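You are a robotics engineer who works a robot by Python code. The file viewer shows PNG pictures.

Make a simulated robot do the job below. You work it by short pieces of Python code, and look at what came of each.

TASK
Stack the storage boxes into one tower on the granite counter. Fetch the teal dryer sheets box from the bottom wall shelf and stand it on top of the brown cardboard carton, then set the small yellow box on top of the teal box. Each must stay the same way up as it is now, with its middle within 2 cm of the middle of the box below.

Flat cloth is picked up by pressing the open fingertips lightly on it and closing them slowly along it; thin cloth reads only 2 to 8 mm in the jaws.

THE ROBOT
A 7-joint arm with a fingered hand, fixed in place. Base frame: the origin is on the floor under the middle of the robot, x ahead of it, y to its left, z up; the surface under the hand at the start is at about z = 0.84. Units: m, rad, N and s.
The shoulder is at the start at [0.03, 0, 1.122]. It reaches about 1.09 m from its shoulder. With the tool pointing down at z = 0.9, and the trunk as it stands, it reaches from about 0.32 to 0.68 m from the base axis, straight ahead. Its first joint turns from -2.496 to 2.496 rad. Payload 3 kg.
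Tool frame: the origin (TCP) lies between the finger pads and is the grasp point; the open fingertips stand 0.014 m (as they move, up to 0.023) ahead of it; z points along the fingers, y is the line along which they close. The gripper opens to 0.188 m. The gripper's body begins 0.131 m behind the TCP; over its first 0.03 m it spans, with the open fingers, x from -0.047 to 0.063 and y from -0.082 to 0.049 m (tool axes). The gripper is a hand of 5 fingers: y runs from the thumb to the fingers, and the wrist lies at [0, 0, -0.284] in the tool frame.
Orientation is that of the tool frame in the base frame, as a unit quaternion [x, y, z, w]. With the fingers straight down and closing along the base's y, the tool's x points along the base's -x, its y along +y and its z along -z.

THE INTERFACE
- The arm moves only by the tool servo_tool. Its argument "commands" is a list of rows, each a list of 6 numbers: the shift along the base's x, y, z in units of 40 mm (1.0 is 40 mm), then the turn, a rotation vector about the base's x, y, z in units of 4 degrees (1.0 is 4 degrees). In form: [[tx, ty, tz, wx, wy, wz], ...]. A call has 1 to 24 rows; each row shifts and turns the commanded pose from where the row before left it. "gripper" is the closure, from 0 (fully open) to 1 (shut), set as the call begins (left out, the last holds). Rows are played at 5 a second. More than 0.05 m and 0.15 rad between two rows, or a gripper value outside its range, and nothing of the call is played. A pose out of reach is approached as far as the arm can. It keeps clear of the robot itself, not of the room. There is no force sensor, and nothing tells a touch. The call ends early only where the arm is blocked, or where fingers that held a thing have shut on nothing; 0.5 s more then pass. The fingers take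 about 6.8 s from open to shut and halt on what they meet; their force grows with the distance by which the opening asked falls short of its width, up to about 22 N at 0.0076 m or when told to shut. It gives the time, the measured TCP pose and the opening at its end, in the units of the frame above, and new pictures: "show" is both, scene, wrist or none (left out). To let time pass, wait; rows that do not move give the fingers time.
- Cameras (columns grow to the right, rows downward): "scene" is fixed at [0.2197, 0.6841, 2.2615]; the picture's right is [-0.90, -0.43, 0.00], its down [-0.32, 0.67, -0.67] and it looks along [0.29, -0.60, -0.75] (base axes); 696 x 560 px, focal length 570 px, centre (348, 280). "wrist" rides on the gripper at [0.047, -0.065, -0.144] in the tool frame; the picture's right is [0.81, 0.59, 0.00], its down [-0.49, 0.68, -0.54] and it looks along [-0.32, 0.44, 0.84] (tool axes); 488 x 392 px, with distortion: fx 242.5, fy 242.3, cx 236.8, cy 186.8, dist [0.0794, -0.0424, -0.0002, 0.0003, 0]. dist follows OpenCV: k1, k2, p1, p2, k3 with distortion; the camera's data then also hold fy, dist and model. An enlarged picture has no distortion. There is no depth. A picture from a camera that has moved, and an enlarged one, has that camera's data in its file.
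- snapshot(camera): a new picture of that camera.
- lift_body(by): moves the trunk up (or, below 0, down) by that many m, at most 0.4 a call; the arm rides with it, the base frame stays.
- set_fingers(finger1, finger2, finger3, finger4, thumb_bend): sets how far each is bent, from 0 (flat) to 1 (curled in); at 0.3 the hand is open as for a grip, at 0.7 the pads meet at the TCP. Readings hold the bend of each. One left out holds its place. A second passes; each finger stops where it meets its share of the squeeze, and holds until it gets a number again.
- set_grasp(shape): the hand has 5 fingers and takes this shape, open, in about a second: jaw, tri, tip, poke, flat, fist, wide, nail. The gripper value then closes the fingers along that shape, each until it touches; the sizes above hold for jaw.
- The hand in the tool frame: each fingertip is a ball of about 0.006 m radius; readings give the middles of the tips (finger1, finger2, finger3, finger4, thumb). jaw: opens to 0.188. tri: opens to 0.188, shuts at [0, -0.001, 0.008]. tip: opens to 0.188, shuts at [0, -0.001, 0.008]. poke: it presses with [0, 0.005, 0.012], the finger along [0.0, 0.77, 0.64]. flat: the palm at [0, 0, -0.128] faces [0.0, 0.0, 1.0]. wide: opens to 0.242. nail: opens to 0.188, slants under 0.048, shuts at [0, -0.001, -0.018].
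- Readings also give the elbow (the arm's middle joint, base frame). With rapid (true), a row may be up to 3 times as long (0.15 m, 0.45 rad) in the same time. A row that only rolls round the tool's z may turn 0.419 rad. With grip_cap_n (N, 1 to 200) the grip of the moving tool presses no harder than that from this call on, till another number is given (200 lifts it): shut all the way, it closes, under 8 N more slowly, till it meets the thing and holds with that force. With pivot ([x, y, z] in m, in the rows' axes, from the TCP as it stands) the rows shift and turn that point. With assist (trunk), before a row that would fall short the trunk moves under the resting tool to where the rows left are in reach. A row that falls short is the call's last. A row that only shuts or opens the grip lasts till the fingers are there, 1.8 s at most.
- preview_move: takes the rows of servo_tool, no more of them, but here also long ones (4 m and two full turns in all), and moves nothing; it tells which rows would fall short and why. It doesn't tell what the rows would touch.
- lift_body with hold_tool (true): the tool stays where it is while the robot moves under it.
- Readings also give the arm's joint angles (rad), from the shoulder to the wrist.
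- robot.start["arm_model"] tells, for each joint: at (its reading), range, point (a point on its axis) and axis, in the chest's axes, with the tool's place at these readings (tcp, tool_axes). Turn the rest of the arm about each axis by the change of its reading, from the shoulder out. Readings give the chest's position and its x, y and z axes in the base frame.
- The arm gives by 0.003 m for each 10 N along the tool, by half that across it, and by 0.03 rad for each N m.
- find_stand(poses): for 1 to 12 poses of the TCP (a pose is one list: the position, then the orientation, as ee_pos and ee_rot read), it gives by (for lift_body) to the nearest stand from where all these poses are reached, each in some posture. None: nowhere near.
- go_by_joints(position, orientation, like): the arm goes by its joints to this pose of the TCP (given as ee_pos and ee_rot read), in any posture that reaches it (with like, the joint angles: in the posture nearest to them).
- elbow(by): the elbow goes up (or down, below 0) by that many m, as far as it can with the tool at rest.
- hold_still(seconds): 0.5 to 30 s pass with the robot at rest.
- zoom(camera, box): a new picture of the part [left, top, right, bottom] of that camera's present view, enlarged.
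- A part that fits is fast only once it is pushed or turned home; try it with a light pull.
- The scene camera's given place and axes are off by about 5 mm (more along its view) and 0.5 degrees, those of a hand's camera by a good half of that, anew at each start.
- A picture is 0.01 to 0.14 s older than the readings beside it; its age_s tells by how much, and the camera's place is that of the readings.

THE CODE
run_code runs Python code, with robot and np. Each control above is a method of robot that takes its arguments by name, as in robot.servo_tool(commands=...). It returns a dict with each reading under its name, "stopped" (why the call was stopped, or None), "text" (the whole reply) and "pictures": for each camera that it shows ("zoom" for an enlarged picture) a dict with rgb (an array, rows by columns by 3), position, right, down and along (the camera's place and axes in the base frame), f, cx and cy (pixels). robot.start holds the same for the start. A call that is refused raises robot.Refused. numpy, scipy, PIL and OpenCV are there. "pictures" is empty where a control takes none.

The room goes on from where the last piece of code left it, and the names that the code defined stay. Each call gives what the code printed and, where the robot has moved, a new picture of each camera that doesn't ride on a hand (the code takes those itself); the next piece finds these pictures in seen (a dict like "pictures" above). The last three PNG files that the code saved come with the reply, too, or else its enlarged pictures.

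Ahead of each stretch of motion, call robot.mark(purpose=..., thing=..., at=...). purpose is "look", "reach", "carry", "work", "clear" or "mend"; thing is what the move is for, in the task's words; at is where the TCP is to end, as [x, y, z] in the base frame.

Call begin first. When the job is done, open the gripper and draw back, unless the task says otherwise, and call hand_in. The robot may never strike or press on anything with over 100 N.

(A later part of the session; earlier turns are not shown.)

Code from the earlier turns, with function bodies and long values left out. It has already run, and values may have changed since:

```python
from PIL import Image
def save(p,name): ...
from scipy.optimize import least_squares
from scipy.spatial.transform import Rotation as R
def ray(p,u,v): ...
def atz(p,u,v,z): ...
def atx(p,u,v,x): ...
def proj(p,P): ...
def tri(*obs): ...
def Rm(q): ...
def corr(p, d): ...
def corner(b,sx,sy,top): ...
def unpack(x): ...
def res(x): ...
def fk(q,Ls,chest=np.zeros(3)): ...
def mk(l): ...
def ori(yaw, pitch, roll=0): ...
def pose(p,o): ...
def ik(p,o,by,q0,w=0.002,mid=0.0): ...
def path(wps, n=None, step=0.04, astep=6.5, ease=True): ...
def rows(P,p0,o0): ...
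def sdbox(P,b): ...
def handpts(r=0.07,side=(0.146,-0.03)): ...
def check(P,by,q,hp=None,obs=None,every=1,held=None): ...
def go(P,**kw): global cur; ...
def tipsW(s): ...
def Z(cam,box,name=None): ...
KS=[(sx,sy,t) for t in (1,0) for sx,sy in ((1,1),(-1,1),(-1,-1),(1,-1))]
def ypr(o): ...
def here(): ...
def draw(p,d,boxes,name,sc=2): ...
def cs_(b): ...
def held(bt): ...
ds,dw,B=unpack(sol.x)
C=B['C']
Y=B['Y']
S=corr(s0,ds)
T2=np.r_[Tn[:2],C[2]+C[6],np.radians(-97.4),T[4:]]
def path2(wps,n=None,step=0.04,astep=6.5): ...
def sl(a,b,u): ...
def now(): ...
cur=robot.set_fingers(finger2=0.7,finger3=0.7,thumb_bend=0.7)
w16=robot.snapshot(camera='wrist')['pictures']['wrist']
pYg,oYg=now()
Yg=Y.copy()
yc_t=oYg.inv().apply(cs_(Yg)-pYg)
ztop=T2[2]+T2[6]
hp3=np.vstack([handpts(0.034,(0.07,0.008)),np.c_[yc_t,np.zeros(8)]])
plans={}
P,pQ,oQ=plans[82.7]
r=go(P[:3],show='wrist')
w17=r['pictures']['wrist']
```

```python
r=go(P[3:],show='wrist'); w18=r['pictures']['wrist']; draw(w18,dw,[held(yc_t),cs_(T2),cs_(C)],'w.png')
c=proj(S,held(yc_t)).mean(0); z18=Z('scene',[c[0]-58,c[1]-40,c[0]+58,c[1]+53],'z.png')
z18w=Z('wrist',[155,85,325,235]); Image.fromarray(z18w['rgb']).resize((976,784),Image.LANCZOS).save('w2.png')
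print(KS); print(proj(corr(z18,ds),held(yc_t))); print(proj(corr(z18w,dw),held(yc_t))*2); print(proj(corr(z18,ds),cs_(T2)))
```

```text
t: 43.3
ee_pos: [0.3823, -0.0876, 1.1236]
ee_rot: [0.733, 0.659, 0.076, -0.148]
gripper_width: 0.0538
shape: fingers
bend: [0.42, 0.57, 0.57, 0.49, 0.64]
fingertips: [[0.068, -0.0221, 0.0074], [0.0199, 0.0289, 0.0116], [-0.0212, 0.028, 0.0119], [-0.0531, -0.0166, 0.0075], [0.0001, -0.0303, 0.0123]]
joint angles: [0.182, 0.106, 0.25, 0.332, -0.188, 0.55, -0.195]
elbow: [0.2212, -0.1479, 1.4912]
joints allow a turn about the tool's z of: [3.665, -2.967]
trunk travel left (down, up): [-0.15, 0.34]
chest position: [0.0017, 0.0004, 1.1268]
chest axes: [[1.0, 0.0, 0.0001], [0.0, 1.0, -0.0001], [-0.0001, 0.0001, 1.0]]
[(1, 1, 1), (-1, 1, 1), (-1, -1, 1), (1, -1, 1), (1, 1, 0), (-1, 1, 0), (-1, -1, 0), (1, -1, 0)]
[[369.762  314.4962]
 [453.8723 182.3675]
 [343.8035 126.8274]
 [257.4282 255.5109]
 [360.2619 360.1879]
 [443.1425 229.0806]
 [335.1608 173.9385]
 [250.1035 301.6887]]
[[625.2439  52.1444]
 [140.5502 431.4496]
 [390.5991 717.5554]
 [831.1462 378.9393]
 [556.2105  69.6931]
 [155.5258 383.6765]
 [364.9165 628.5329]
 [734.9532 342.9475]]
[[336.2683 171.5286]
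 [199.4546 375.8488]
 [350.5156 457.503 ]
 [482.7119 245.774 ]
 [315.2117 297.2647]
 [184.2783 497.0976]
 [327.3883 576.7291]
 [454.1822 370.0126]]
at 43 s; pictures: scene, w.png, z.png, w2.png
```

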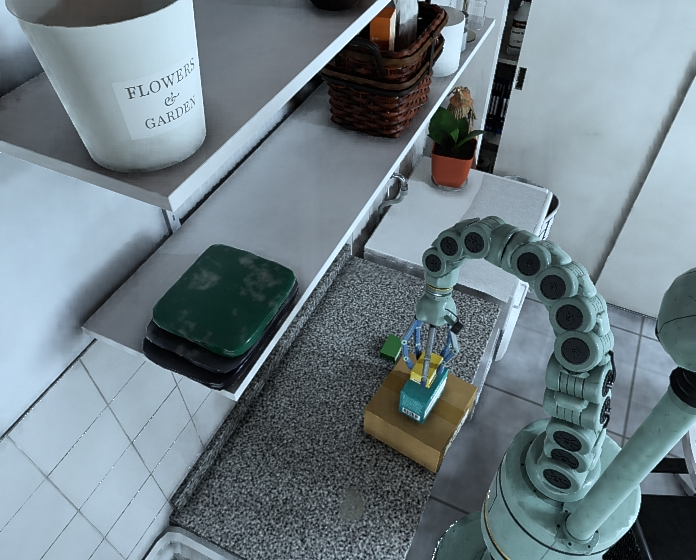

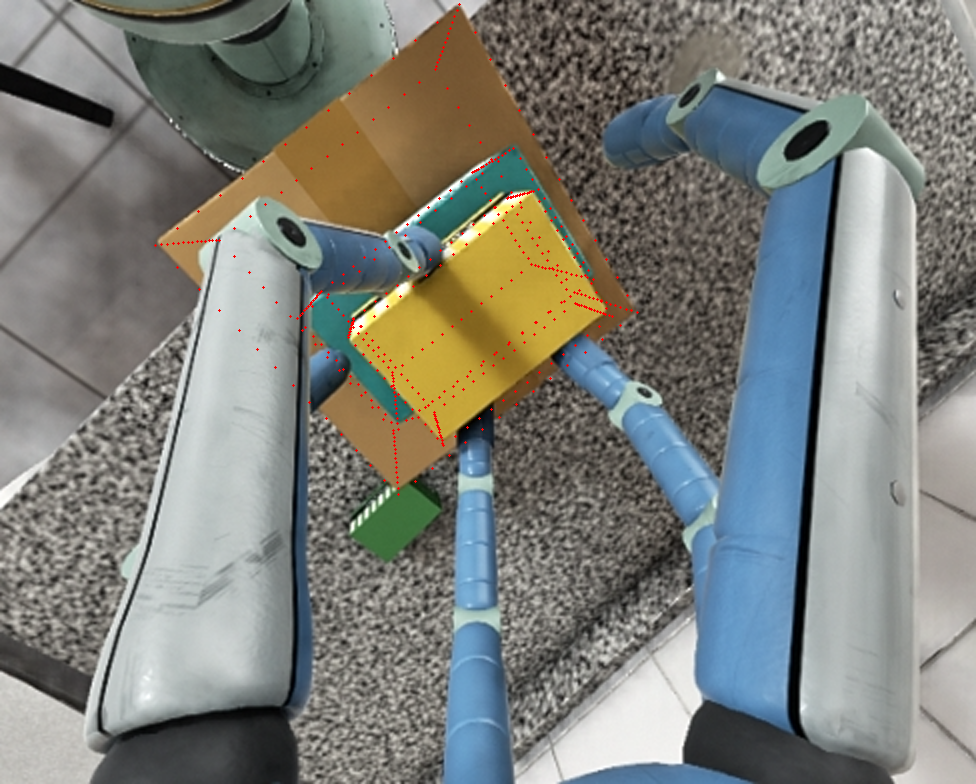

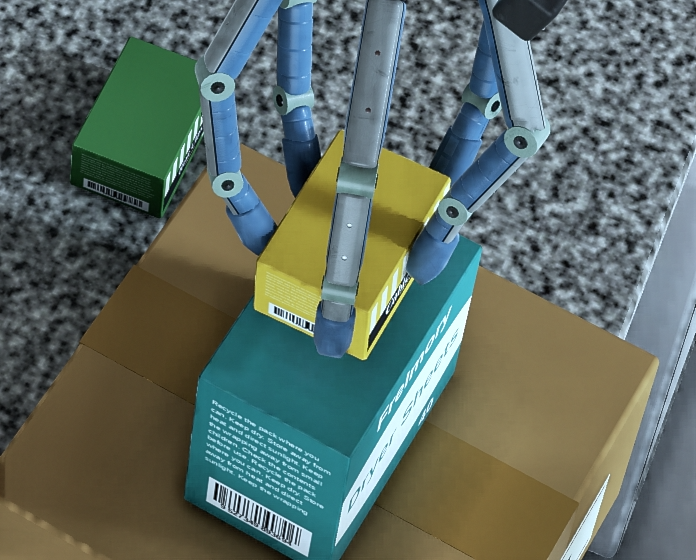

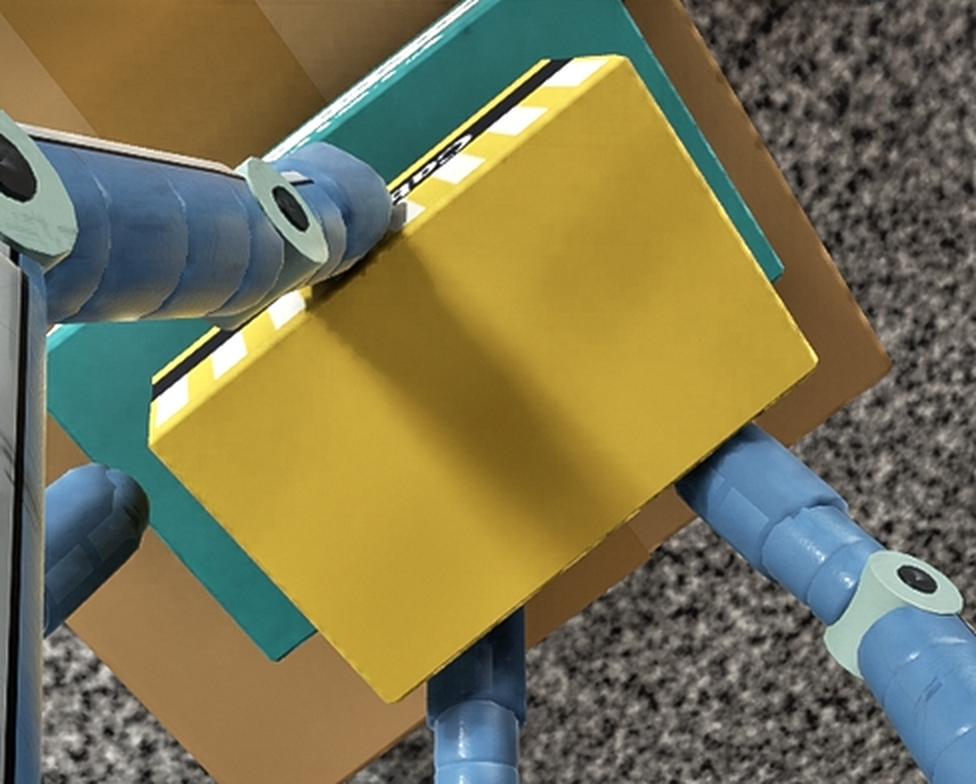

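```python
H=held(yc_t); Hc=H.mean(0)
ow={0:(626,53),1:(146,446),2:(390,706),3:(822,361),4:(540,59),5:(151,374)}
os_={1:(453,176),2:(340,128),3:(256,259),4:(365,360),7:(253,309)}
def ff(x):
    Pn=R.from_rotvec(x[3:]).apply(H-Hc)+Hc+x[:3]
    return np.concatenate([(proj(corr(z18w,dw),Pn[i])[0]*2-uv)/4 for i,uv in ow.items()]+[(proj(corr(z18,ds),Pn[i])[0]-uv)/2 for i,uv in os_.items()])
s=least_squares(ff,np.zeros(6),x_scale=.01); print(s.x[:3],np.degrees(s.x[3:]),s.fun.round(1))
Hn=R.from_rotvec(s.x[3:]).apply(H-Hc)+Hc+s.x[:3]
p0,o0=now(); yc2=o0.inv().apply(Hn-p0)
upv=(Hn[:4]-Hn[4:]).mean(0); upv/=np.linalg.norm(upv); ax=np.cross(upv,[0,0,1]); print(upv)
oF=R.from_rotvec(ax)*o0; b=oF.apply(yc2); pF=np.r_[T2[:2]-b.mean(0)[:2],ztop-b[:,2].min()]
print(pF,b+pF,oF.apply(cur['fingertips'])+pF-[0,0,ztop])
PF=[(p0+(pF-[0,0,.0007]-p0)*u,sl(o0,oF,min(1,u*1.2))) for u in (.2,.48,.72,.87,.95,1)]
print(robot.preview_move(commands=rows(PF,p0,o0))['text'])
```

```text
[-0.0008  0.0001 -0.001 ] [0.3623 4.1037 1.0257] [-0.6 -0.2 -0.5 -1.   1.4  1.5  0.4  2.5  1.2 -0.8 -1.1  1.5 -0.5  1.6  0.2  1.2  0.4  0.9  0.9  0.7  1.   0.1]
[ 0.0627 -0.0069  0.998 ]
[ 0.3809 -0.0884  1.0908] [[ 0.3588 -0.0453  1.0924]
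 [ 0.3508 -0.1183  1.0924]
 [ 0.4002 -0.1237  1.0924]
 [ 0.4082 -0.0507  1.0924]
 [ 0.3588 -0.0453  1.0587]
 [ 0.3508 -0.1183  1.0587]
 [ 0.4002 -0.1237  1.0587]
 [ 0.4082 -0.0507  1.0587]] [[ 0.3656 -0.0198  0.0472]
 [ 0.4114 -0.0685  0.0257]
 [ 0.4064 -0.1072  0.0128]
 [ 0.3589 -0.1349  0.0096]
 [ 0.3505 -0.0819  0.0222]]
every row is in reach
fingertips at the last pose, as now bent (base frame): [[0.365, -0.02, 1.106], [0.41, -0.069, 1.084], [0.406, -0.107, 1.072], [0.358, -0.135, 1.068], [0.35, -0.082, 1.081]]
at 43 s; pictures: scene
```

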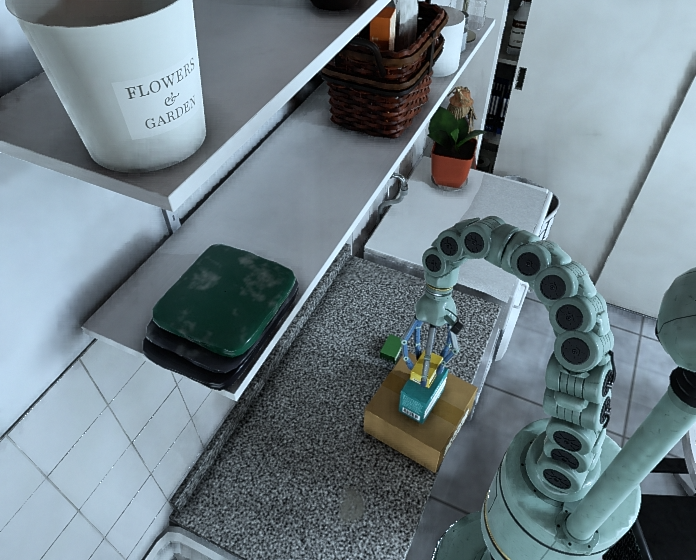

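```python
robot.mark(purpose='carry',thing='small yellow box',at=[float(v) for v in pF])
r=go(PF,show='wrist'); w19=r['pictures']['wrist']; draw(w19,dw,[held(yc2),cs_(T2)],'w.png'); print(held(yc2))
z19=Z('scene',[365,335,481,428],'z.png')
```

```text
t: 44.8
ee_pos: [0.3789, -0.0887, 1.0932]
ee_rot: [0.731, 0.664, 0.094, -0.125]
gripper_width: 0.0538
shape: fingers
bend: [0.42, 0.57, 0.57, 0.49, 0.64]
fingertips: [[0.068, -0.0221, 0.0074], [0.0199, 0.0289, 0.0116], [-0.0212, 0.028, 0.0119], [-0.0531, -0.0166, 0.0075], [0.0001, -0.0303, 0.0123]]
joint angles: [0.234, 0.089, 0.265, 0.386, -0.227, 0.48, -0.208]
elbow: [0.2044, -0.1562, 1.483]
joints allow a turn about the tool's z of: [3.665, -2.967]
trunk travel left (down, up): [-0.15, 0.34]
chest position: [0.0017, 0.0003, 1.1269]
chest axes: [[1.0, 0.0, 0.0001], [0.0, 1.0, 0.0], [-0.0001, 0.0, 1.0]]
[[ 0.3567 -0.0456  1.0947]
 [ 0.3488 -0.1186  1.095 ]
 [ 0.3982 -0.1239  1.0948]
 [ 0.4061 -0.051   1.0946]
 [ 0.3565 -0.0457  1.061 ]
 [ 0.3487 -0.1187  1.0613]
 [ 0.3981 -0.124   1.0611]
 [ 0.406  -0.0511  1.0608]]
at 45 s; pictures: scene, w.png, z.png
```

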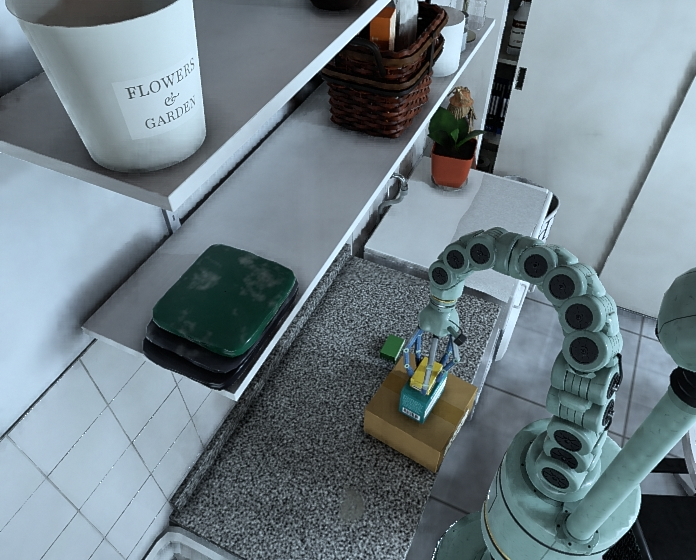

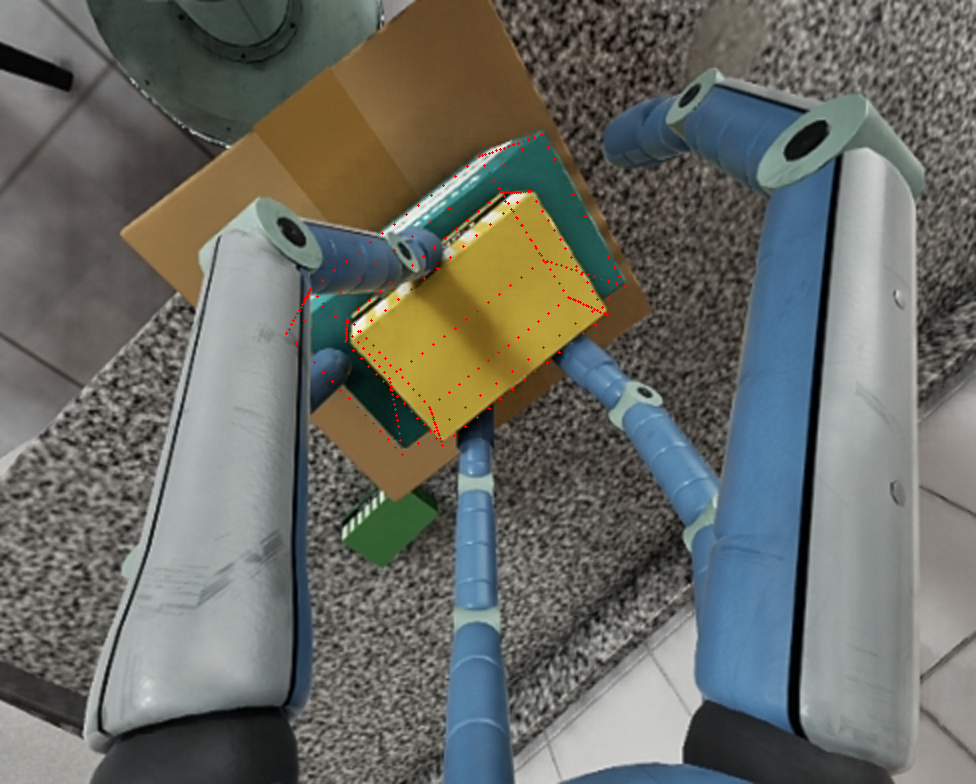

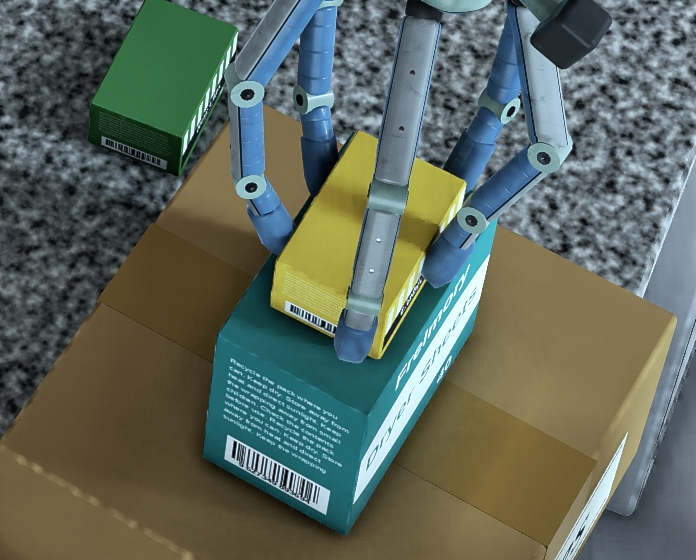

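```python
cur=robot.servo_tool(commands=[[0.02,0,-0.0025/0.04,0,0,0]]); print(cur['ee_pos'],held(yc2)[4:,2],ztop)
p0,o0=now(); pE=p0+[0,-0.02,0.11]
robot.mark(purpose='clear',thing='small yellow box',at=[float(v) for v in pE])
cur=robot.set_fingers(finger2=0.46,finger3=0.46,thumb_bend=0.46); print(cur['text']); print(tipsW(cur)-[T2[0],T2[1],ztop])
w20=robot.snapshot(camera='wrist')['pictures']['wrist']; draw(w20,dw,[held(yc2),cs_(T2)],'w.png')
z20=Z('scene',[365,335,481,428],'z.png')
PE=path2([now(),(pE,o0)],n=6); check(PE,-.0806,np.array(cur['joint angles']),handpts(.06,(.07,.008)),every=2); print(robot.preview_move(commands=rows(PE,*now()))['text'])
```

```text
[0.3792, -0.0882, 1.0897] [1.0574 1.0578 1.0577 1.0573] 1.0586742631685495
t: 46.5
ee_pos: [0.3804, -0.0891, 1.0888]
ee_rot: [0.732, 0.664, 0.092, -0.123]
gripper_width: 0.0675
shape: fingers
bend: [0.42, 0.46, 0.46, 0.49, 0.48]
fingertips: [[0.068, -0.0221, 0.0074], [0.0351, 0.0504, 0.0119], [-0.0366, 0.0485, 0.0121], [-0.0531, -0.0166, 0.0075], [0.0, -0.0674, 0.0093]]
joint angles: [0.232, 0.091, 0.262, 0.387, -0.227, 0.475, -0.206]
elbow: [0.2081, -0.1529, 1.4853]
trunk travel left (down, up): [-0.15, 0.34]
chest position: [0.0017, 0.0004, 1.1269]
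chest axes: [[1.0, 0.0, 0.0001], [0.0, 1.0, -0.0001], [-0.0001, 0.0001, 1.0]]
[[-0.0144  0.0641  0.0446]
 [ 0.0542  0.0279  0.0263]
 [ 0.0451 -0.04    0.0049]
 [-0.0212 -0.0513  0.0081]
 [-0.0664  0.0042  0.0252]]
0 [ 0.38  -0.091  1.099] err 0.0000 m 32 [ 13.  15.  30.  87. -12.  84. -12.] arm shelf 0.165 hand teal 0.01
2 [ 0.38  -0.099  1.144] err 0.0000 m 22 [ 13.  15.  27.  76. -10.  95. -13.] arm shelf 0.149 hand teal 0.054
4 [ 0.379 -0.106  1.19 ] err 0.0000 m 10 [ 13.  16.  24.  64.  -7. 106. -14.] arm shelf 0.127 hand teal 0.1
5 [ 0.379 -0.108  1.2  ] err 0.0000 m 8 [ 14.  17.  22.  61.  -6. 109. -15.] arm shelf 0.122 hand teal 0.11
every row is in reach
fingertips at the last pose, as now bent (base frame): [[0.365, -0.039, 1.215], [0.433, -0.074, 1.196], [0.425, -0.142, 1.174], [0.357, -0.154, 1.177], [0.312, -0.099, 1.194]]
at 46 s; pictures: scene, w.png, z.png
```

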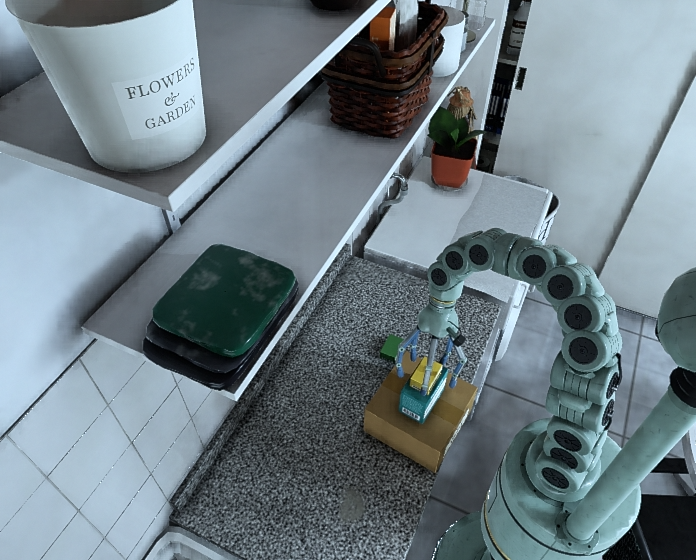

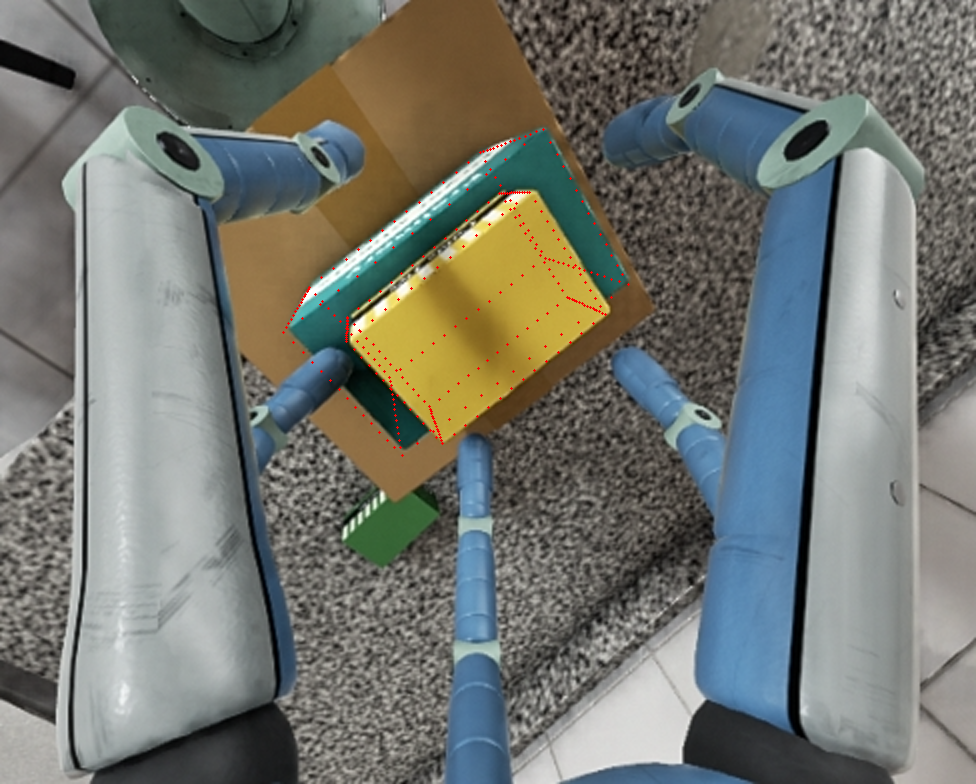

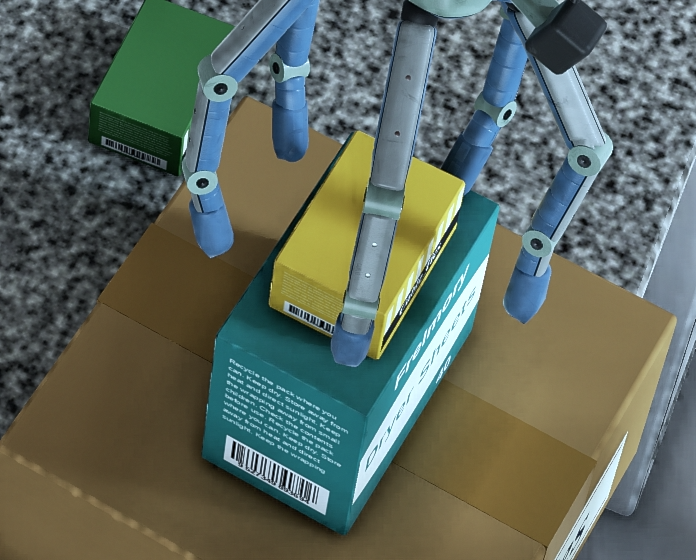

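```python
p0,o0=now(); pE=p0+[0.005,-0.03,0.135]; oE=R.from_euler('y',-10,degrees=True)*o0
PE=path2([(p0,o0),(p0+[0,-.004,.05],o0),(pE,oE)],n=8)
pv=robot.preview_move(commands=rows(PE,p0,o0))['text']; print(pv)
if pv.startswith('every row'):
    robot.mark(purpose='clear',thing='small yellow box',at=[float(v) for v in pE])
    r=go(PE,gripper=0.0,show='wrist'); w21=r['pictures']['wrist']
    Y2=np.r_[T2[:2],ztop,T2[3],Y[4:]]
    draw(w21,dw,[cs_(Y2),cs_(T2),cs_(C)],'w.png')
    z21=Z('scene',[345,325,495,485],'z.png'); draw(z21,ds,[cs_(Y2),cs_(T2),cs_(C)],'z2.png',1.5)
    print(T2[:2]-C[:2])
```

```text
every row is in reach
fingertips at the last pose, as now bent (base frame): [[0.369, -0.05, 1.236], [0.439, -0.085, 1.229], [0.435, -0.154, 1.207], [0.368, -0.165, 1.197], [0.32, -0.11, 1.206]]
t: 48.6
ee_pos: [0.3868, -0.1186, 1.2258]
ee_rot: [0.722, 0.67, 0.158, -0.068]
gripper_width: 0.1876
shape: tri
bend: [0.0, 0.3, 0.3, 0.0, 0.3]
fingertips: [[0.138, -0.0449, -0.0178], [0.0586, 0.0802, 0.006], [-0.0586, 0.0819, 0.0073], [-0.1358, -0.0445, -0.0167], [0.0001, -0.1, 0.0083]]
joint angles: [0.19, 0.049, 0.272, 0.281, -0.201, 0.599, -0.269]
elbow: [0.1491, -0.1499, 1.5313]
joints allow a turn about the tool's z of: [3.665, -2.967]
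trunk travel left (down, up): [-0.15, 0.34]
chest position: [0.002, 0.0004, 1.1268]
chest axes: [[1.0, 0.0, -0.0002], [0.0, 1.0, -0.0001], [0.0002, 0.0001, 1.0]]
[-0.0004  0.0053]
at 49 s; pictures: scene, w.png, z.png, z2.png
```

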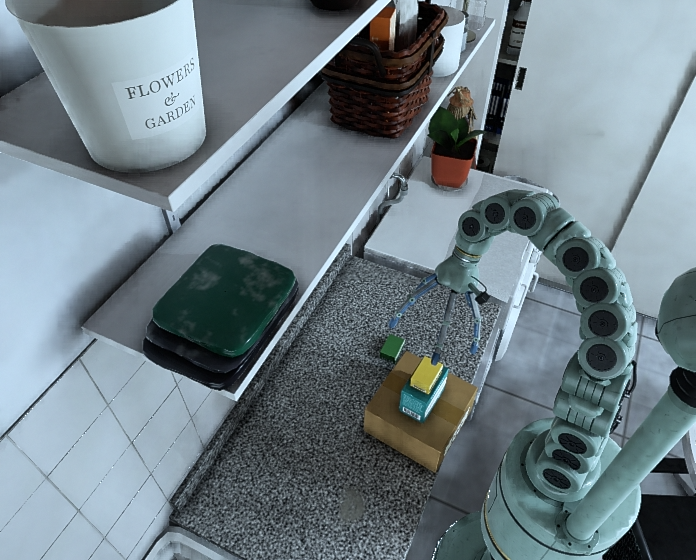

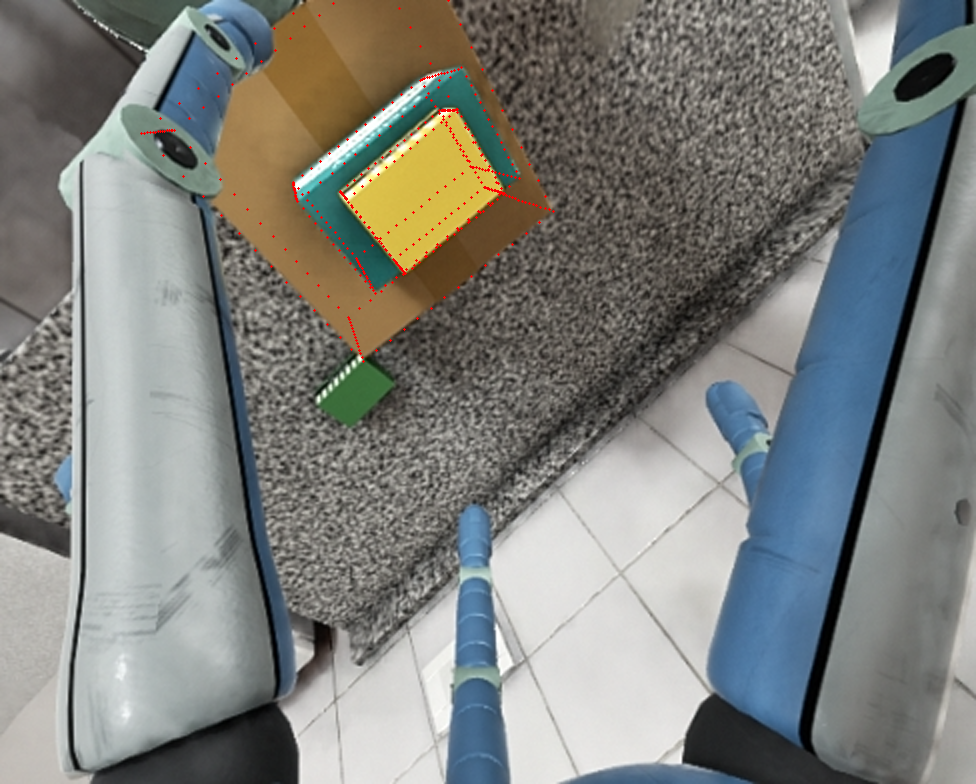

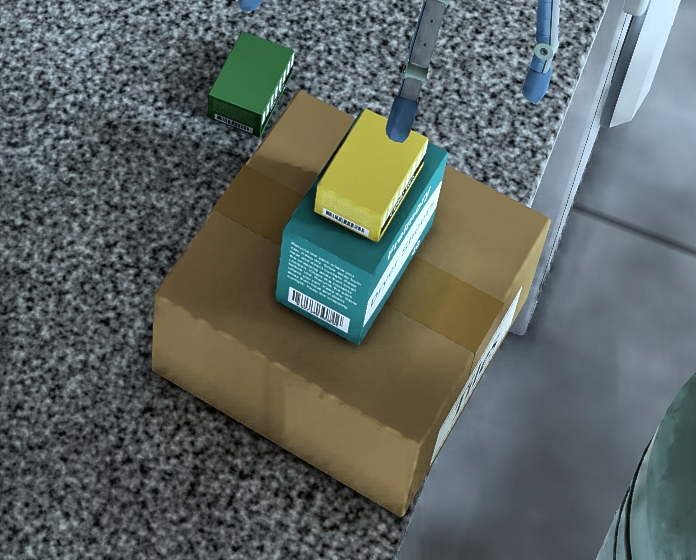

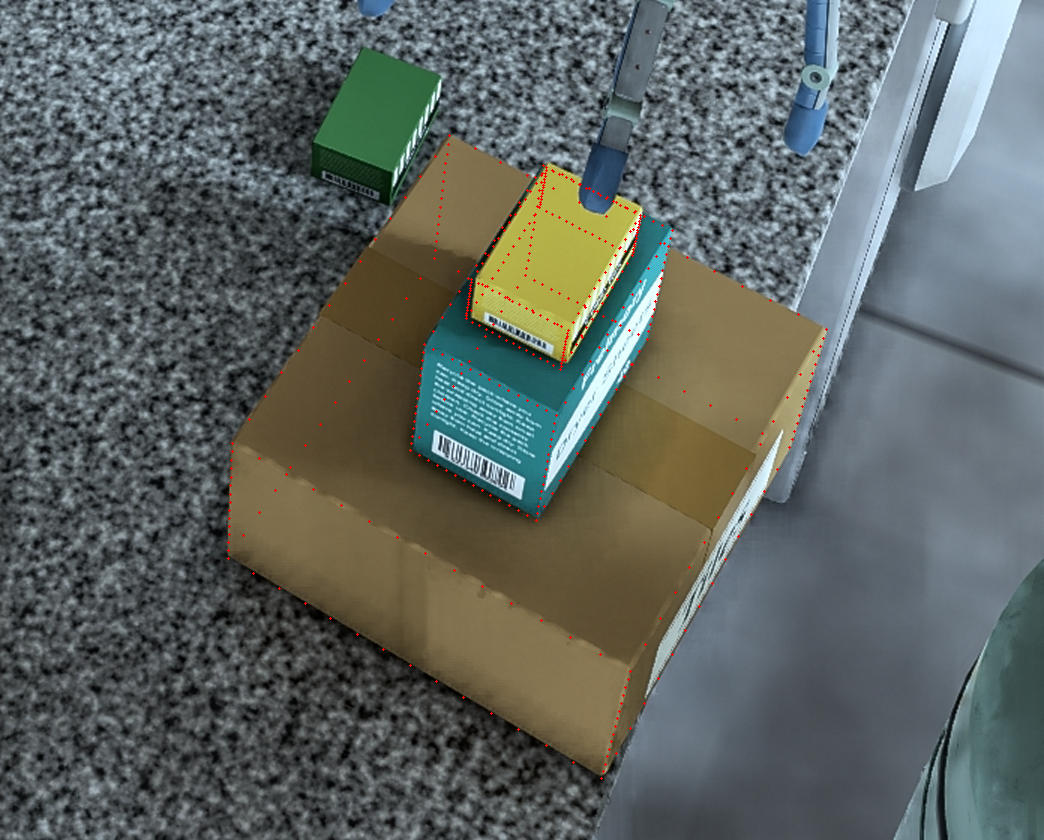

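Request:
hand_in()

```text
Handed in.
```

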